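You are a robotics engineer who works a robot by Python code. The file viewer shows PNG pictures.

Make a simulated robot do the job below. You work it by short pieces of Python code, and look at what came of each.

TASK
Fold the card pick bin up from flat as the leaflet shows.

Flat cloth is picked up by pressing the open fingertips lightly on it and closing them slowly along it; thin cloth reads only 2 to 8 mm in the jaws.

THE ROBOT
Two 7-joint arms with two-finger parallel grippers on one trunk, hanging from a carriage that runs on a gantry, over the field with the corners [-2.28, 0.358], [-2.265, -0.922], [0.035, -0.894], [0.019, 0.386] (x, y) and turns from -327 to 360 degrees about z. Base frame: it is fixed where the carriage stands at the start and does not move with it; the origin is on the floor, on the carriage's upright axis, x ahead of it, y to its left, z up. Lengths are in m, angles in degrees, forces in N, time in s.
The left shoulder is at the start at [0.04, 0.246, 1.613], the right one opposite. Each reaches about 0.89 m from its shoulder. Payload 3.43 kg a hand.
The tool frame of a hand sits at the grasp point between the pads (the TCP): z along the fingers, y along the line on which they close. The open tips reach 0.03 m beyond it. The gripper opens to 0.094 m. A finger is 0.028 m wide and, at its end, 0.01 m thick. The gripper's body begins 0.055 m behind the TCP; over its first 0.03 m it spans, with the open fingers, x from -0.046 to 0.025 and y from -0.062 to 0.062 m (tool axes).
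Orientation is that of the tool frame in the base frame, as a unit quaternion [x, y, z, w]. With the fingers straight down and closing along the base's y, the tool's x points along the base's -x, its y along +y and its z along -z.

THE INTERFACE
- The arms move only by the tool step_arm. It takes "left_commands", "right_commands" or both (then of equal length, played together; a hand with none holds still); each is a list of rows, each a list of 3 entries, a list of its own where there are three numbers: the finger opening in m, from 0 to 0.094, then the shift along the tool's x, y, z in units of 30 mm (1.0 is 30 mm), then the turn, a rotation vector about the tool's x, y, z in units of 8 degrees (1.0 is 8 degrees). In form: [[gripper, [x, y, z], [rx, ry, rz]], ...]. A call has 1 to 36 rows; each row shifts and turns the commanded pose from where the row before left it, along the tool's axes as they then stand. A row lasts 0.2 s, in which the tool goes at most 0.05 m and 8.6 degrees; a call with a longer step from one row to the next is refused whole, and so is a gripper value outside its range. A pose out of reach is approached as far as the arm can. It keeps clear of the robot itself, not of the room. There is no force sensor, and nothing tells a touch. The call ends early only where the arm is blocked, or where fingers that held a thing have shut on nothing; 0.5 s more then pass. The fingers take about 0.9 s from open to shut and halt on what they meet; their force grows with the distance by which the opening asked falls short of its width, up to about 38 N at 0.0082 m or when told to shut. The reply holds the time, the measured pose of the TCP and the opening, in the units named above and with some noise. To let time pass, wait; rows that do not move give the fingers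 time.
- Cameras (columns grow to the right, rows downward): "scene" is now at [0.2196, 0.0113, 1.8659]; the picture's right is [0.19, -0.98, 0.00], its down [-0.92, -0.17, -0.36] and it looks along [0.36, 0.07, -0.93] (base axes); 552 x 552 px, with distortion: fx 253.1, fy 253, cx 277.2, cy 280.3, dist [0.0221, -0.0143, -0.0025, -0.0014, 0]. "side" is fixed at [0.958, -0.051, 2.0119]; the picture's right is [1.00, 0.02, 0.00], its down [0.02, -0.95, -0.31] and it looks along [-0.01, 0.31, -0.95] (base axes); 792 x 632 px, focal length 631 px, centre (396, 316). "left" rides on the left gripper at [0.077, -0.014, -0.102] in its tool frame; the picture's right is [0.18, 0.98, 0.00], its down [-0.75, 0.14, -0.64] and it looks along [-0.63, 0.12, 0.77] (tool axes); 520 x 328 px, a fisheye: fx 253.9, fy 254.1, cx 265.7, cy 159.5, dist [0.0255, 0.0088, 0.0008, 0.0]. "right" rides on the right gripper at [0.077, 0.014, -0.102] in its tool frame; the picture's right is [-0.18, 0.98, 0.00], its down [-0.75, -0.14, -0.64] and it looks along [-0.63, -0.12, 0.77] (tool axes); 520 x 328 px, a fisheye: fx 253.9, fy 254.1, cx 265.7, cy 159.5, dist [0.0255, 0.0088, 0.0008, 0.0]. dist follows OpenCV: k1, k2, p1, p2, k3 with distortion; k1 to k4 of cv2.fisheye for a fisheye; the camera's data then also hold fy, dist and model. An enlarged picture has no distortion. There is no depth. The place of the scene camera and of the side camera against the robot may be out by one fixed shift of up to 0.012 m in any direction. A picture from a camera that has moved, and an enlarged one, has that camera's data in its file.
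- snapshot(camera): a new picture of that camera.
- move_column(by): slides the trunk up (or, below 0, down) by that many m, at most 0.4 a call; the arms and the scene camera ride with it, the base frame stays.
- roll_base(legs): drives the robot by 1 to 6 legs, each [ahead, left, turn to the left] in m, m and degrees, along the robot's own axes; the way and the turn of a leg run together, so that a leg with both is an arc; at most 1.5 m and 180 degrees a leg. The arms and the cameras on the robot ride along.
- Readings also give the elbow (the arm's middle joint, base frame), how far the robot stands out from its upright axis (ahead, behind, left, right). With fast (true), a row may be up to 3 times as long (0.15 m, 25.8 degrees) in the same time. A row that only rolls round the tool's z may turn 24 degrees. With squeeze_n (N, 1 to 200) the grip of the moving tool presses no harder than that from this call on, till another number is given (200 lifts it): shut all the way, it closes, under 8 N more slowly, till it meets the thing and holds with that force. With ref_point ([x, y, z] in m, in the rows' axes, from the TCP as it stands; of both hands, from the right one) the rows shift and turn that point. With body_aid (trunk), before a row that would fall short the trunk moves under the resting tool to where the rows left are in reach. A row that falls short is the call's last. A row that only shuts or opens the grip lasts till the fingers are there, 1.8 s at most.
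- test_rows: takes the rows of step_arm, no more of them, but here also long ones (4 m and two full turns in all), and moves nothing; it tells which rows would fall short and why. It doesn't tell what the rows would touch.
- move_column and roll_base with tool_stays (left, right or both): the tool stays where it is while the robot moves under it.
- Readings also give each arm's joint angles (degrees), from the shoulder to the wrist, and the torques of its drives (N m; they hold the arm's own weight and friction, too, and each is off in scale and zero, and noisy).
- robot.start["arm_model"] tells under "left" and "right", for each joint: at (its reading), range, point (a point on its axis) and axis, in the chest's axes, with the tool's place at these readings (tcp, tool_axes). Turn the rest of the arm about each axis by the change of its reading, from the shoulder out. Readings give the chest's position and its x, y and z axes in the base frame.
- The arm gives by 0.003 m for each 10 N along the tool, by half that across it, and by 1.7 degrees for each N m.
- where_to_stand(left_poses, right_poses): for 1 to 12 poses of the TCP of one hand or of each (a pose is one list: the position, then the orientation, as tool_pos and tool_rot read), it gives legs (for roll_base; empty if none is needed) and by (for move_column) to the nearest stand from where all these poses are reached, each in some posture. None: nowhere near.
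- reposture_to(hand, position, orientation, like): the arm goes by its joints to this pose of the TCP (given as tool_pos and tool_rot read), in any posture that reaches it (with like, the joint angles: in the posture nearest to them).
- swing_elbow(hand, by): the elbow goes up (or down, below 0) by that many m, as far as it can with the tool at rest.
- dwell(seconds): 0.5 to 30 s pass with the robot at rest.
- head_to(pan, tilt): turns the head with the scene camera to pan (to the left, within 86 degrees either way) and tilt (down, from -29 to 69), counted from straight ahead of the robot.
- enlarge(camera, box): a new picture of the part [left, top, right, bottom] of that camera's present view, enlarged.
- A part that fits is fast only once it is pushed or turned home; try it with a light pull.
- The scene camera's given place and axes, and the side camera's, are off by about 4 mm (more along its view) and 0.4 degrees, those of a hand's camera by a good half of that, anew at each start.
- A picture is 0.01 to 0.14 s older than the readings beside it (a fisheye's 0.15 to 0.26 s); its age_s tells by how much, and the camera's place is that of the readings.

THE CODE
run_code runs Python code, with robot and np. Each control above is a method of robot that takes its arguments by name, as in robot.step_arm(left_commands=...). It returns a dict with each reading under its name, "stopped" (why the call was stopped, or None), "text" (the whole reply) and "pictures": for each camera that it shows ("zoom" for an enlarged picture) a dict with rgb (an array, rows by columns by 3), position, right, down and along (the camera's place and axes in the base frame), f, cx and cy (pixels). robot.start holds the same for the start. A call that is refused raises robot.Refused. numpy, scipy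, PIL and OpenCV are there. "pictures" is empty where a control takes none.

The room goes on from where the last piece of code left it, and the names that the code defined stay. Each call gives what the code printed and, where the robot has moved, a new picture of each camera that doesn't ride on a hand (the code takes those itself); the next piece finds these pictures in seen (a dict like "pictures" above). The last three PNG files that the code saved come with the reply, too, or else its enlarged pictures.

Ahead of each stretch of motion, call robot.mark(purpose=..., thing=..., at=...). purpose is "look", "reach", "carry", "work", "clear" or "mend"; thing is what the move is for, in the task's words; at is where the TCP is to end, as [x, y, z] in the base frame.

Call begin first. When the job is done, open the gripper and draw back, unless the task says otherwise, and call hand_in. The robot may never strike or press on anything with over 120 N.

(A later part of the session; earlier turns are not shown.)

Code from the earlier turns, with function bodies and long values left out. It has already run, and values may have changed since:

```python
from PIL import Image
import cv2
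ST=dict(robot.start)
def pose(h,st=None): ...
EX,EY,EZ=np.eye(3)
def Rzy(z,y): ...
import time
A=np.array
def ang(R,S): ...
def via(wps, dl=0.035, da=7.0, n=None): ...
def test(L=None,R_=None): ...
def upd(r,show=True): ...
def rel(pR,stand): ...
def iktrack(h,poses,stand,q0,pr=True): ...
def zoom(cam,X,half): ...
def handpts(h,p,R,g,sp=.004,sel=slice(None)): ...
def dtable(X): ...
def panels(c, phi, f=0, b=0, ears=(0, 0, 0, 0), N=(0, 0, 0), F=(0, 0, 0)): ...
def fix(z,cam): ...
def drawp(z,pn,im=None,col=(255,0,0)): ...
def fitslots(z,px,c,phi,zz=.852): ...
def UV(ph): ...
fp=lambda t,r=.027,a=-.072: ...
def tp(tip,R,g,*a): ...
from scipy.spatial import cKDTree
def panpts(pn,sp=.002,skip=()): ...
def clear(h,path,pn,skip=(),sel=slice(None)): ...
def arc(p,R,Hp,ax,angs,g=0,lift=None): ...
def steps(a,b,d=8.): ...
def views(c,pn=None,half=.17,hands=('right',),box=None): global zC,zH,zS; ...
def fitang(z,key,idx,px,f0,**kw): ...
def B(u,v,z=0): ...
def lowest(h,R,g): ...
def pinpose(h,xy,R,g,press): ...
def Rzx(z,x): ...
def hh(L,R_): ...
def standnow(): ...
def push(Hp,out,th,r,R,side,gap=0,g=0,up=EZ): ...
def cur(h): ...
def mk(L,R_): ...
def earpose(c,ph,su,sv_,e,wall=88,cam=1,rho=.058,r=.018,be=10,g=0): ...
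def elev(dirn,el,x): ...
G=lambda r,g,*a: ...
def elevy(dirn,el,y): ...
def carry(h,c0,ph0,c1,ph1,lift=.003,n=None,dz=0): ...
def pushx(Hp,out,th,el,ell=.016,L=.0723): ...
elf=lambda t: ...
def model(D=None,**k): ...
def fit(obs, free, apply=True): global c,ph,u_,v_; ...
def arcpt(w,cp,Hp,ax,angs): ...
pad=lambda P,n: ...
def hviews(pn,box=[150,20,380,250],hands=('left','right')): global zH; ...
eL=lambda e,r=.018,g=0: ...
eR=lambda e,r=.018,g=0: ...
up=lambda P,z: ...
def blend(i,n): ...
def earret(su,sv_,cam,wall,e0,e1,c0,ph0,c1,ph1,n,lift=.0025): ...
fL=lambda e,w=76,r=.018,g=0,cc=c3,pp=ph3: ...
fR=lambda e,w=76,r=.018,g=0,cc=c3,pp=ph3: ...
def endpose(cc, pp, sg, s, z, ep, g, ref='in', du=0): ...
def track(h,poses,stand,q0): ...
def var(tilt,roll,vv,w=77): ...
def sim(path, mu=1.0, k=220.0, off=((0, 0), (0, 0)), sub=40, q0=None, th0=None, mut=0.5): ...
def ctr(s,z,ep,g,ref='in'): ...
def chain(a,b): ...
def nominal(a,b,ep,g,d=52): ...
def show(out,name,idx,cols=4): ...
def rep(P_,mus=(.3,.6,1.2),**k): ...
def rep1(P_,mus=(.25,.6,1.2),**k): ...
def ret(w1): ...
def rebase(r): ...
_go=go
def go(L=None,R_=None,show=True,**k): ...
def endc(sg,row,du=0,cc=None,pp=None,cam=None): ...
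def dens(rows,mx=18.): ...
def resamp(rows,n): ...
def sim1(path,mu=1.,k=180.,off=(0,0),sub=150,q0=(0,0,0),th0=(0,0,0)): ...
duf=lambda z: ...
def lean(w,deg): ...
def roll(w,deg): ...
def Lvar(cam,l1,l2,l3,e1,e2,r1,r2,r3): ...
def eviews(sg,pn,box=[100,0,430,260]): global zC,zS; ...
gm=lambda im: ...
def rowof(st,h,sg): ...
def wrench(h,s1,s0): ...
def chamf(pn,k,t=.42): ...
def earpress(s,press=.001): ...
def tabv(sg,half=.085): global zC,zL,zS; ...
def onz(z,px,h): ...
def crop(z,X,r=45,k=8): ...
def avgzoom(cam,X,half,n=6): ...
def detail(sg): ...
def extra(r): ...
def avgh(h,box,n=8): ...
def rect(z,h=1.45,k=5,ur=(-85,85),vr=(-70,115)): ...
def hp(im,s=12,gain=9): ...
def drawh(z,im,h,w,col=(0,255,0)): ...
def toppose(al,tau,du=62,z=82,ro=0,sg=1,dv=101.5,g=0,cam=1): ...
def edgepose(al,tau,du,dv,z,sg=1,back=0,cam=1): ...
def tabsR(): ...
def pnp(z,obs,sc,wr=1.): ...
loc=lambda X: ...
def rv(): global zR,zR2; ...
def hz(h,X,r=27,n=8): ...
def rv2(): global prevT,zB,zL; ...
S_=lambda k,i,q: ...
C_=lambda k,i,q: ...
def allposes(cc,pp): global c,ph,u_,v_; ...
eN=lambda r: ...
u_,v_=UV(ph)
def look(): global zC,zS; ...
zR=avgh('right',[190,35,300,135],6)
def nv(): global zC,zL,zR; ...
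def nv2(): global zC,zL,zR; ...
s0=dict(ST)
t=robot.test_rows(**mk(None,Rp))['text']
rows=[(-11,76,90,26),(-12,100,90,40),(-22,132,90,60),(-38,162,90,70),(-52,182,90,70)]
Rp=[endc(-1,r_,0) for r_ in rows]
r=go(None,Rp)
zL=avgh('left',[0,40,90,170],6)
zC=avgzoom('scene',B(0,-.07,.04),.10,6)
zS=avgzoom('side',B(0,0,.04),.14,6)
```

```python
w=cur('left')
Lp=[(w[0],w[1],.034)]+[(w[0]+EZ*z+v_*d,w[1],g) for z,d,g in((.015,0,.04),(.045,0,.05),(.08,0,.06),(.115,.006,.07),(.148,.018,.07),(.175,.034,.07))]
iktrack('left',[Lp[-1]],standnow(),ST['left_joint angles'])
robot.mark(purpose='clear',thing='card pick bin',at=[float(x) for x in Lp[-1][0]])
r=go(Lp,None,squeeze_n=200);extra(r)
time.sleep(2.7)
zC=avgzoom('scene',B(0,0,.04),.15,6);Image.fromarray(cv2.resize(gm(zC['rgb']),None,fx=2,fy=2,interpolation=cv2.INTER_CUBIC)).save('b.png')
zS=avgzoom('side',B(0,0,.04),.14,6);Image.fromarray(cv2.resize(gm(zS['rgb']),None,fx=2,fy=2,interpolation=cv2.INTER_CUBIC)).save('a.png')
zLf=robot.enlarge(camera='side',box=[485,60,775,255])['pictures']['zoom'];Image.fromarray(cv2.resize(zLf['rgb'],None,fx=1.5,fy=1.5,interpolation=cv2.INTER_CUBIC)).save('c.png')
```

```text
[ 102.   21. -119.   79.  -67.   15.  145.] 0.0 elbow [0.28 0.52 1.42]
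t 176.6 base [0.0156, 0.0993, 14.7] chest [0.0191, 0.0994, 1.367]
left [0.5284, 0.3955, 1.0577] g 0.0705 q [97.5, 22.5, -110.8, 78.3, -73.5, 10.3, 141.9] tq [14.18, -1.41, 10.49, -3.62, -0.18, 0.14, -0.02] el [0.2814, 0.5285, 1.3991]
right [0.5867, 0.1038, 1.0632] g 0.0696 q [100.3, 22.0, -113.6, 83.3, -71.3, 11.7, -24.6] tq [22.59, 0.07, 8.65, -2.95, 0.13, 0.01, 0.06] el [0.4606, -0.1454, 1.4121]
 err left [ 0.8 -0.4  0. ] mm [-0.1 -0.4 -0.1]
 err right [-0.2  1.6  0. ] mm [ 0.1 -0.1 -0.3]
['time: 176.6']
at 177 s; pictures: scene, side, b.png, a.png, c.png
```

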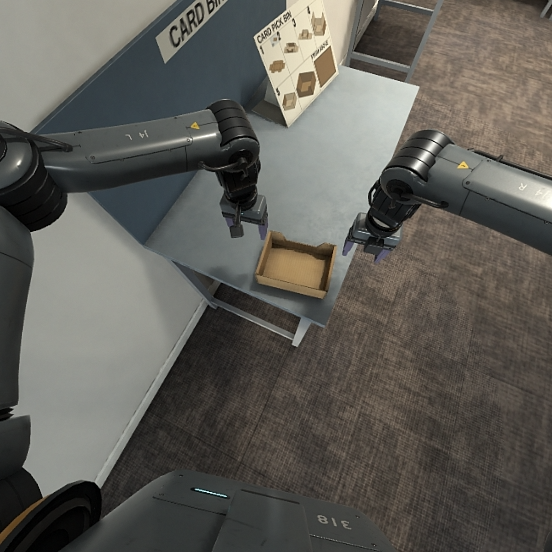

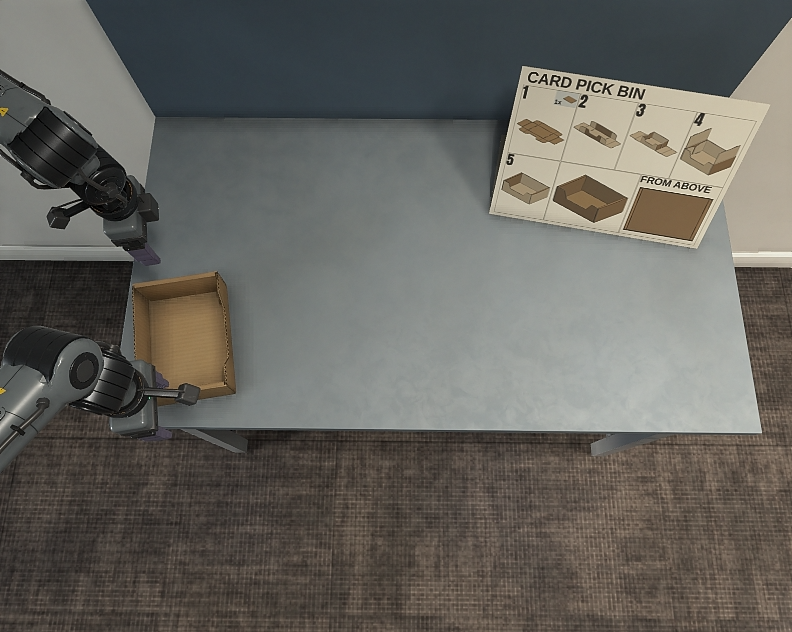

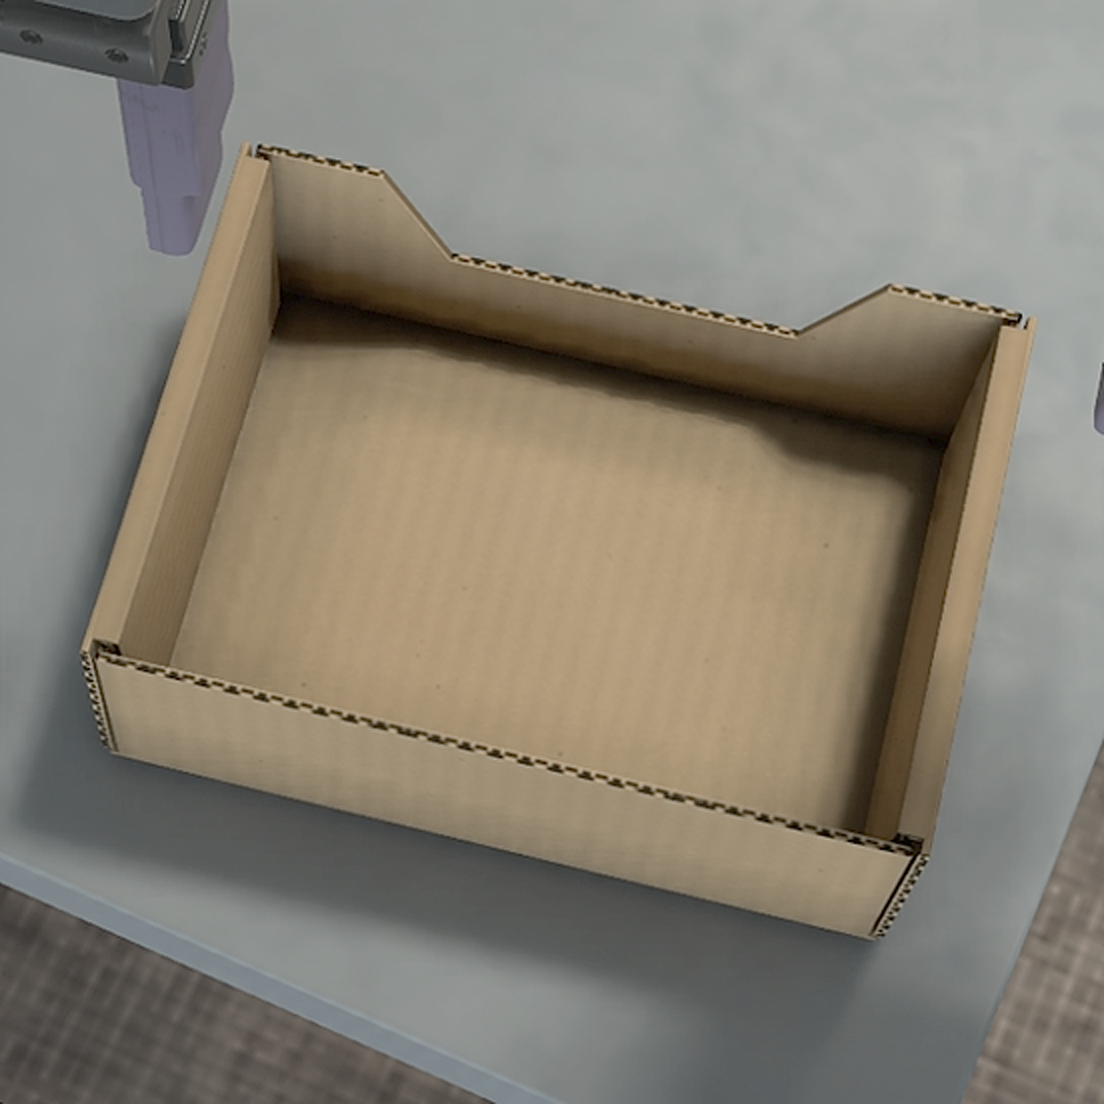

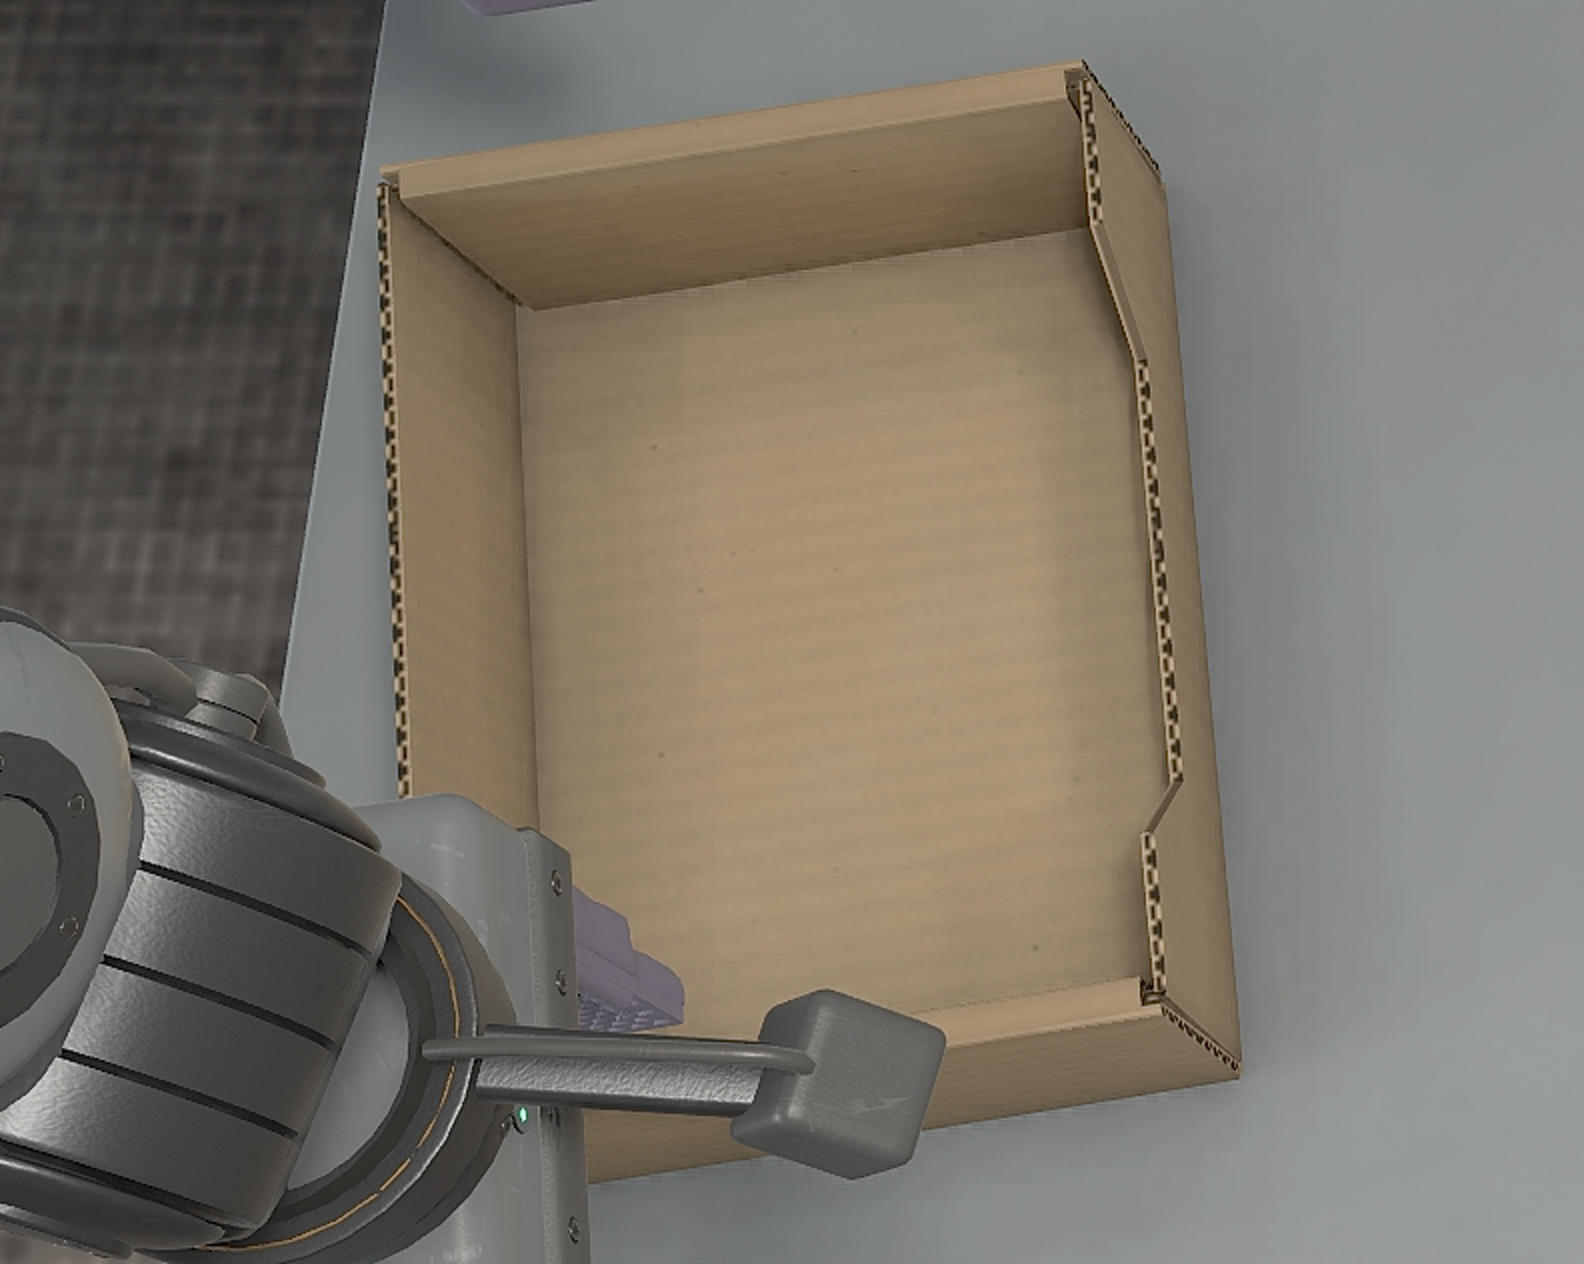

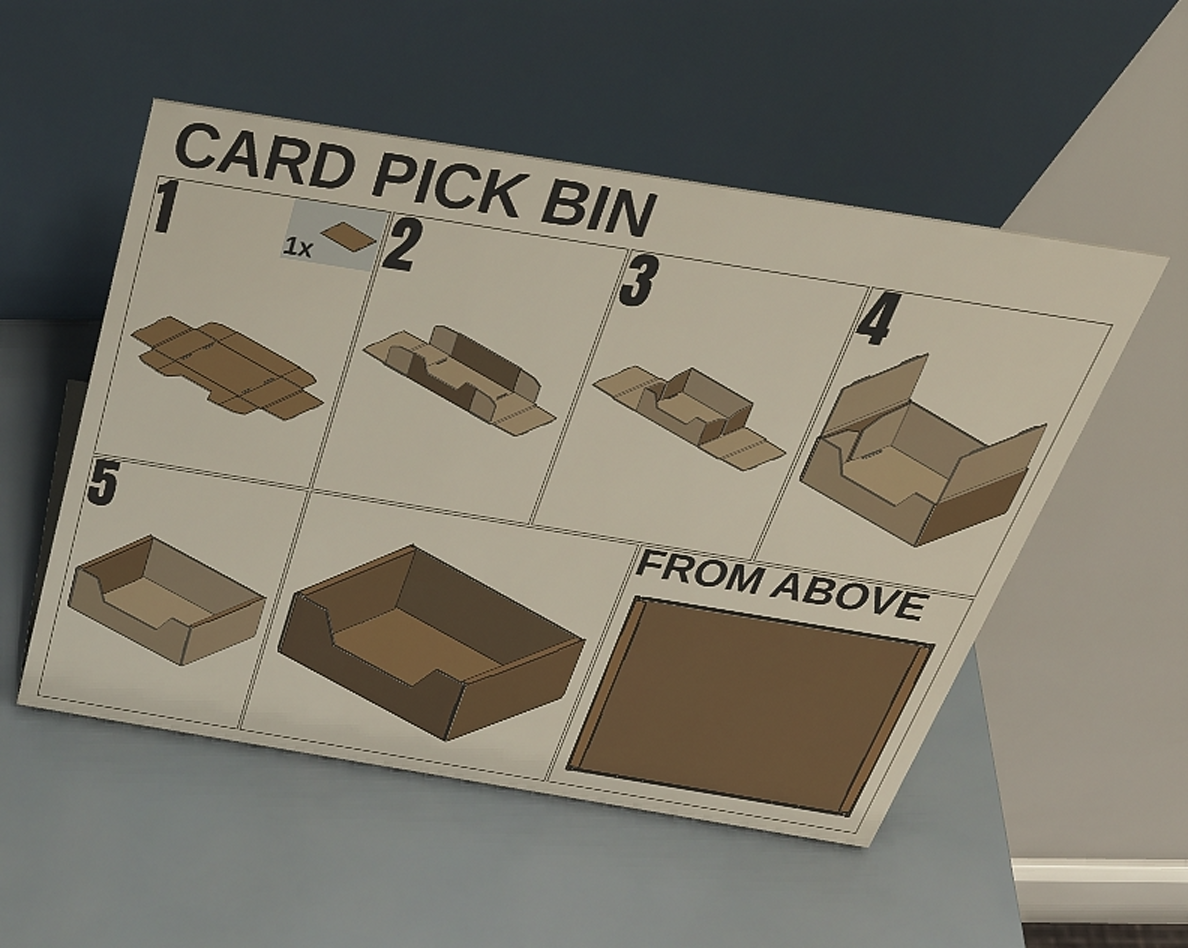

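```python
ob=[S_('No',1,(1240,1076)),S_('No',2,(1164,1010)),S_('b',2,(382,185)),S_('f',1,(1160,992)),S_('f',2,(1147,835)),S_('f',3,(1177,777)),S_('f',4,(1142,361)),S_('f',5,(1097,222)),S_('f',6,(1086,80)),S_('Fo',2,(1084,62)),S_('Fo',3,(381,169)),
    C_('No',2,(1035,320)),C_('No',3,(927,853)),C_('No',0,(877,938)),C_('Fo',0,(104,750)),C_('Fo',2,(246,145)),C_('Fo',3,(85,650)),C_('f',1,(1019,316)),C_('f',2,(891,288)),C_('f',3,(797,333)),C_('f',4,(452,257)),C_('f',5,(383,173)),C_('f',6,(259,149)),C_('b',1,(916,851)),C_('b',2,(98,657))]
fit(ob,['x','y','ph','f','b','N1','F1','z'])
print('floor corners',model()['base'][:,:2].round(3))
a0,c0_=zS['rgb'].astype(float),zC['rgb'].astype(float)
r=robot.dwell(seconds=8);upd(r,False)
z1=avgzoom('side',B(0,0,.04),.14,6);z2=avgzoom('scene',B(0,0,.04),.15,6)
Image.fromarray(np.hstack([gm(zS['rgb']),gm(z1['rgb'])])).save('a.png');Image.fromarray(np.hstack([gm(zC['rgb']),gm(z2['rgb'])])).save('b.png')
for h in('left','right'): print(h,'nearest to bin mm',round(1000*cKDTree(panpts(model())[0]).query(handpts(h,*pose(h),.07))[0].min()))
```

```text
{'x': 0.5563, 'y': 0.2591, 'ph': 10.7315, 'f': 89.5521, 'b': 89.6243, 'N1': 89.447, 'F1': 89.7798, 'z': 0.8535} res mm [ 2.1 -1.3  0.2 -1.1  0.1 -0.3  0.8 -0.5  0.6 -1.1  0.8  0.6  0.1 -1.4 -0.1 -0.3 -0.5 -1.1 -0.4 -0.8 -1.2 -0.3  0.6 -0.2  0.3  1.2 -0.7  1.7  1.4
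  0.9  1.1 -1.5  0.4  0.1  0.7  1.3  0.4  0.9  0.9  1.   0.1 -0.2  0.7  0.7  0.7 -0.5 -0.9  0.8  0.5 -0.8]
floor corners [[0.501 0.139]
 [0.652 0.167]
 [0.612 0.38 ]
 [0.461 0.351]]
left nearest to bin mm 101
right nearest to bin mm 105
at 185 s; pictures: scene, side, a.png, b.png
```

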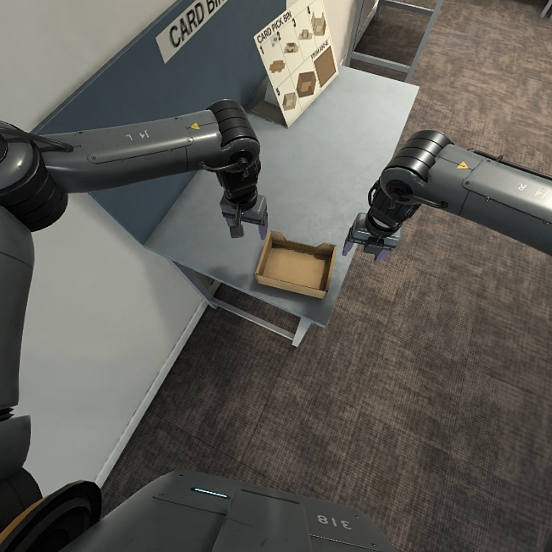

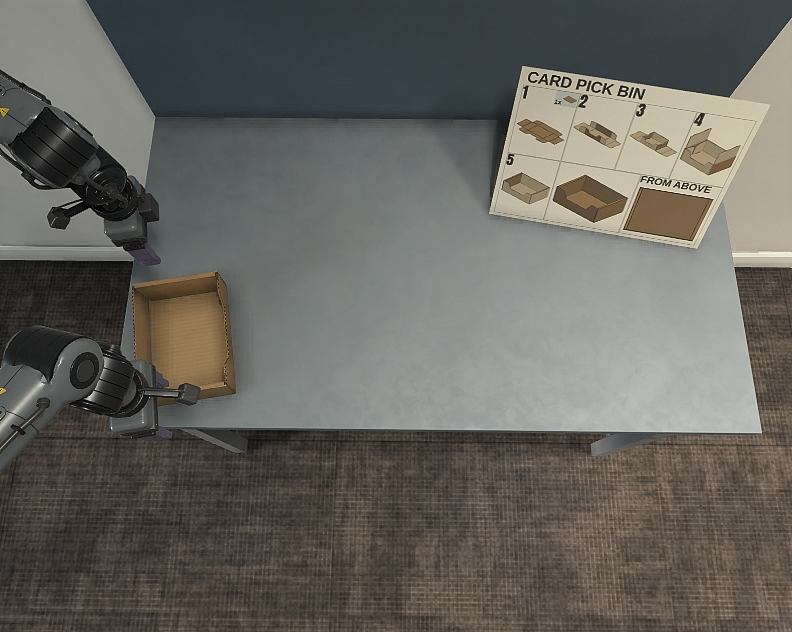

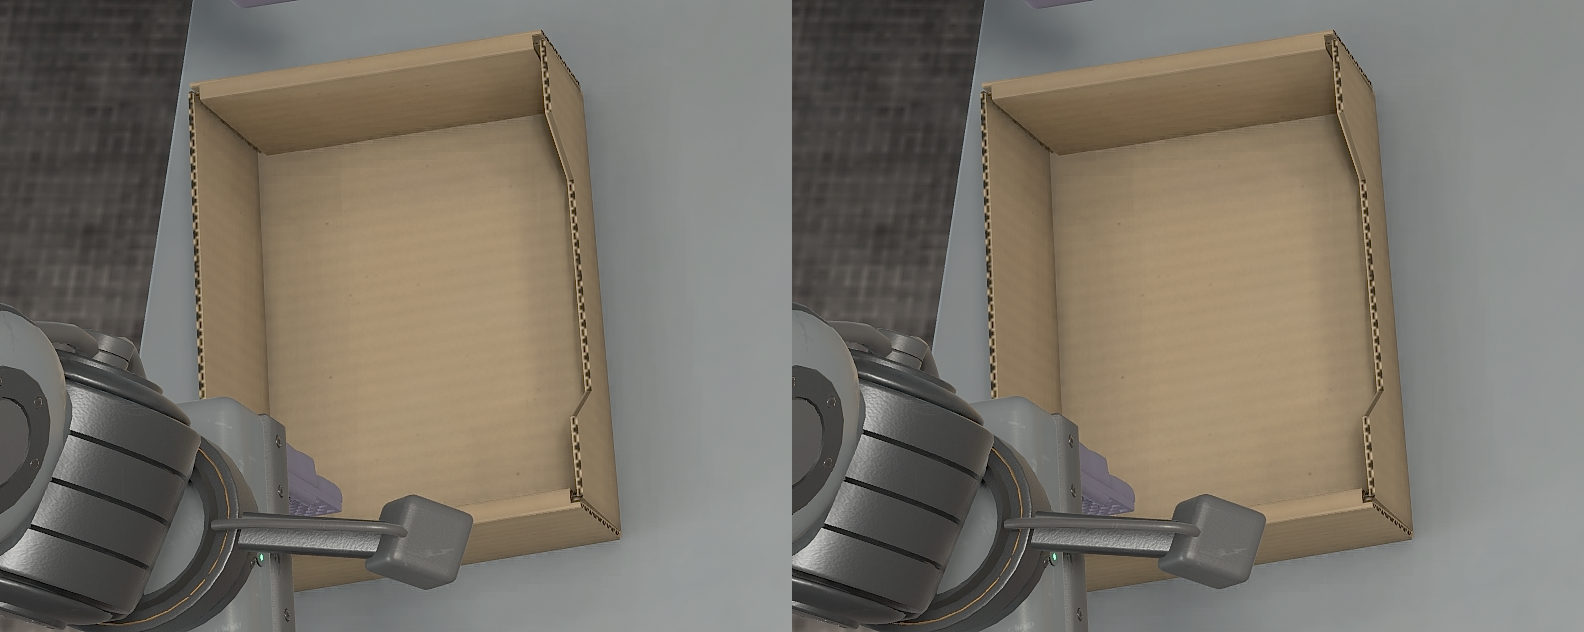

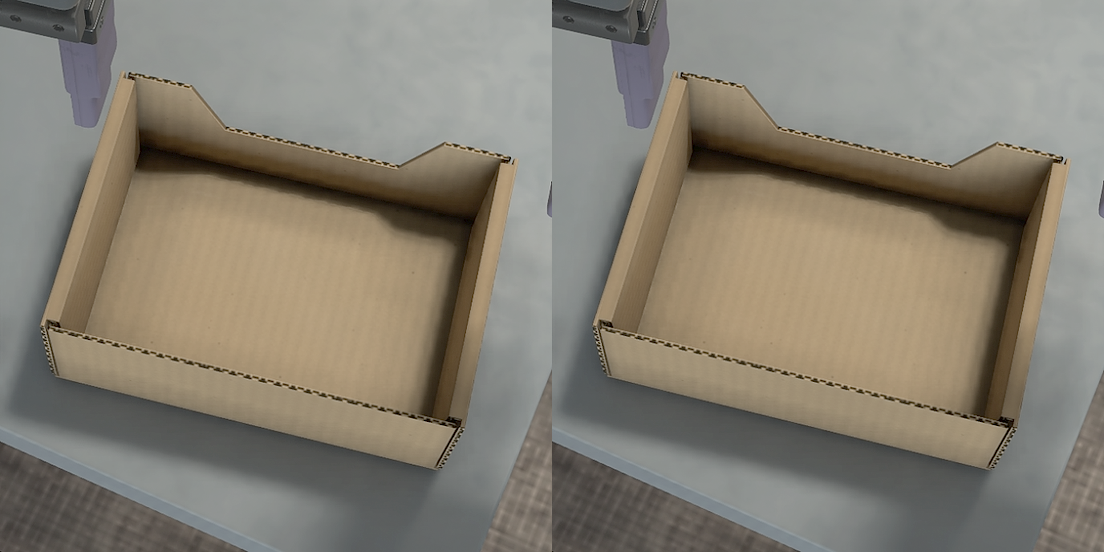

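Request:
hand_in()

```text
Handed in.
```

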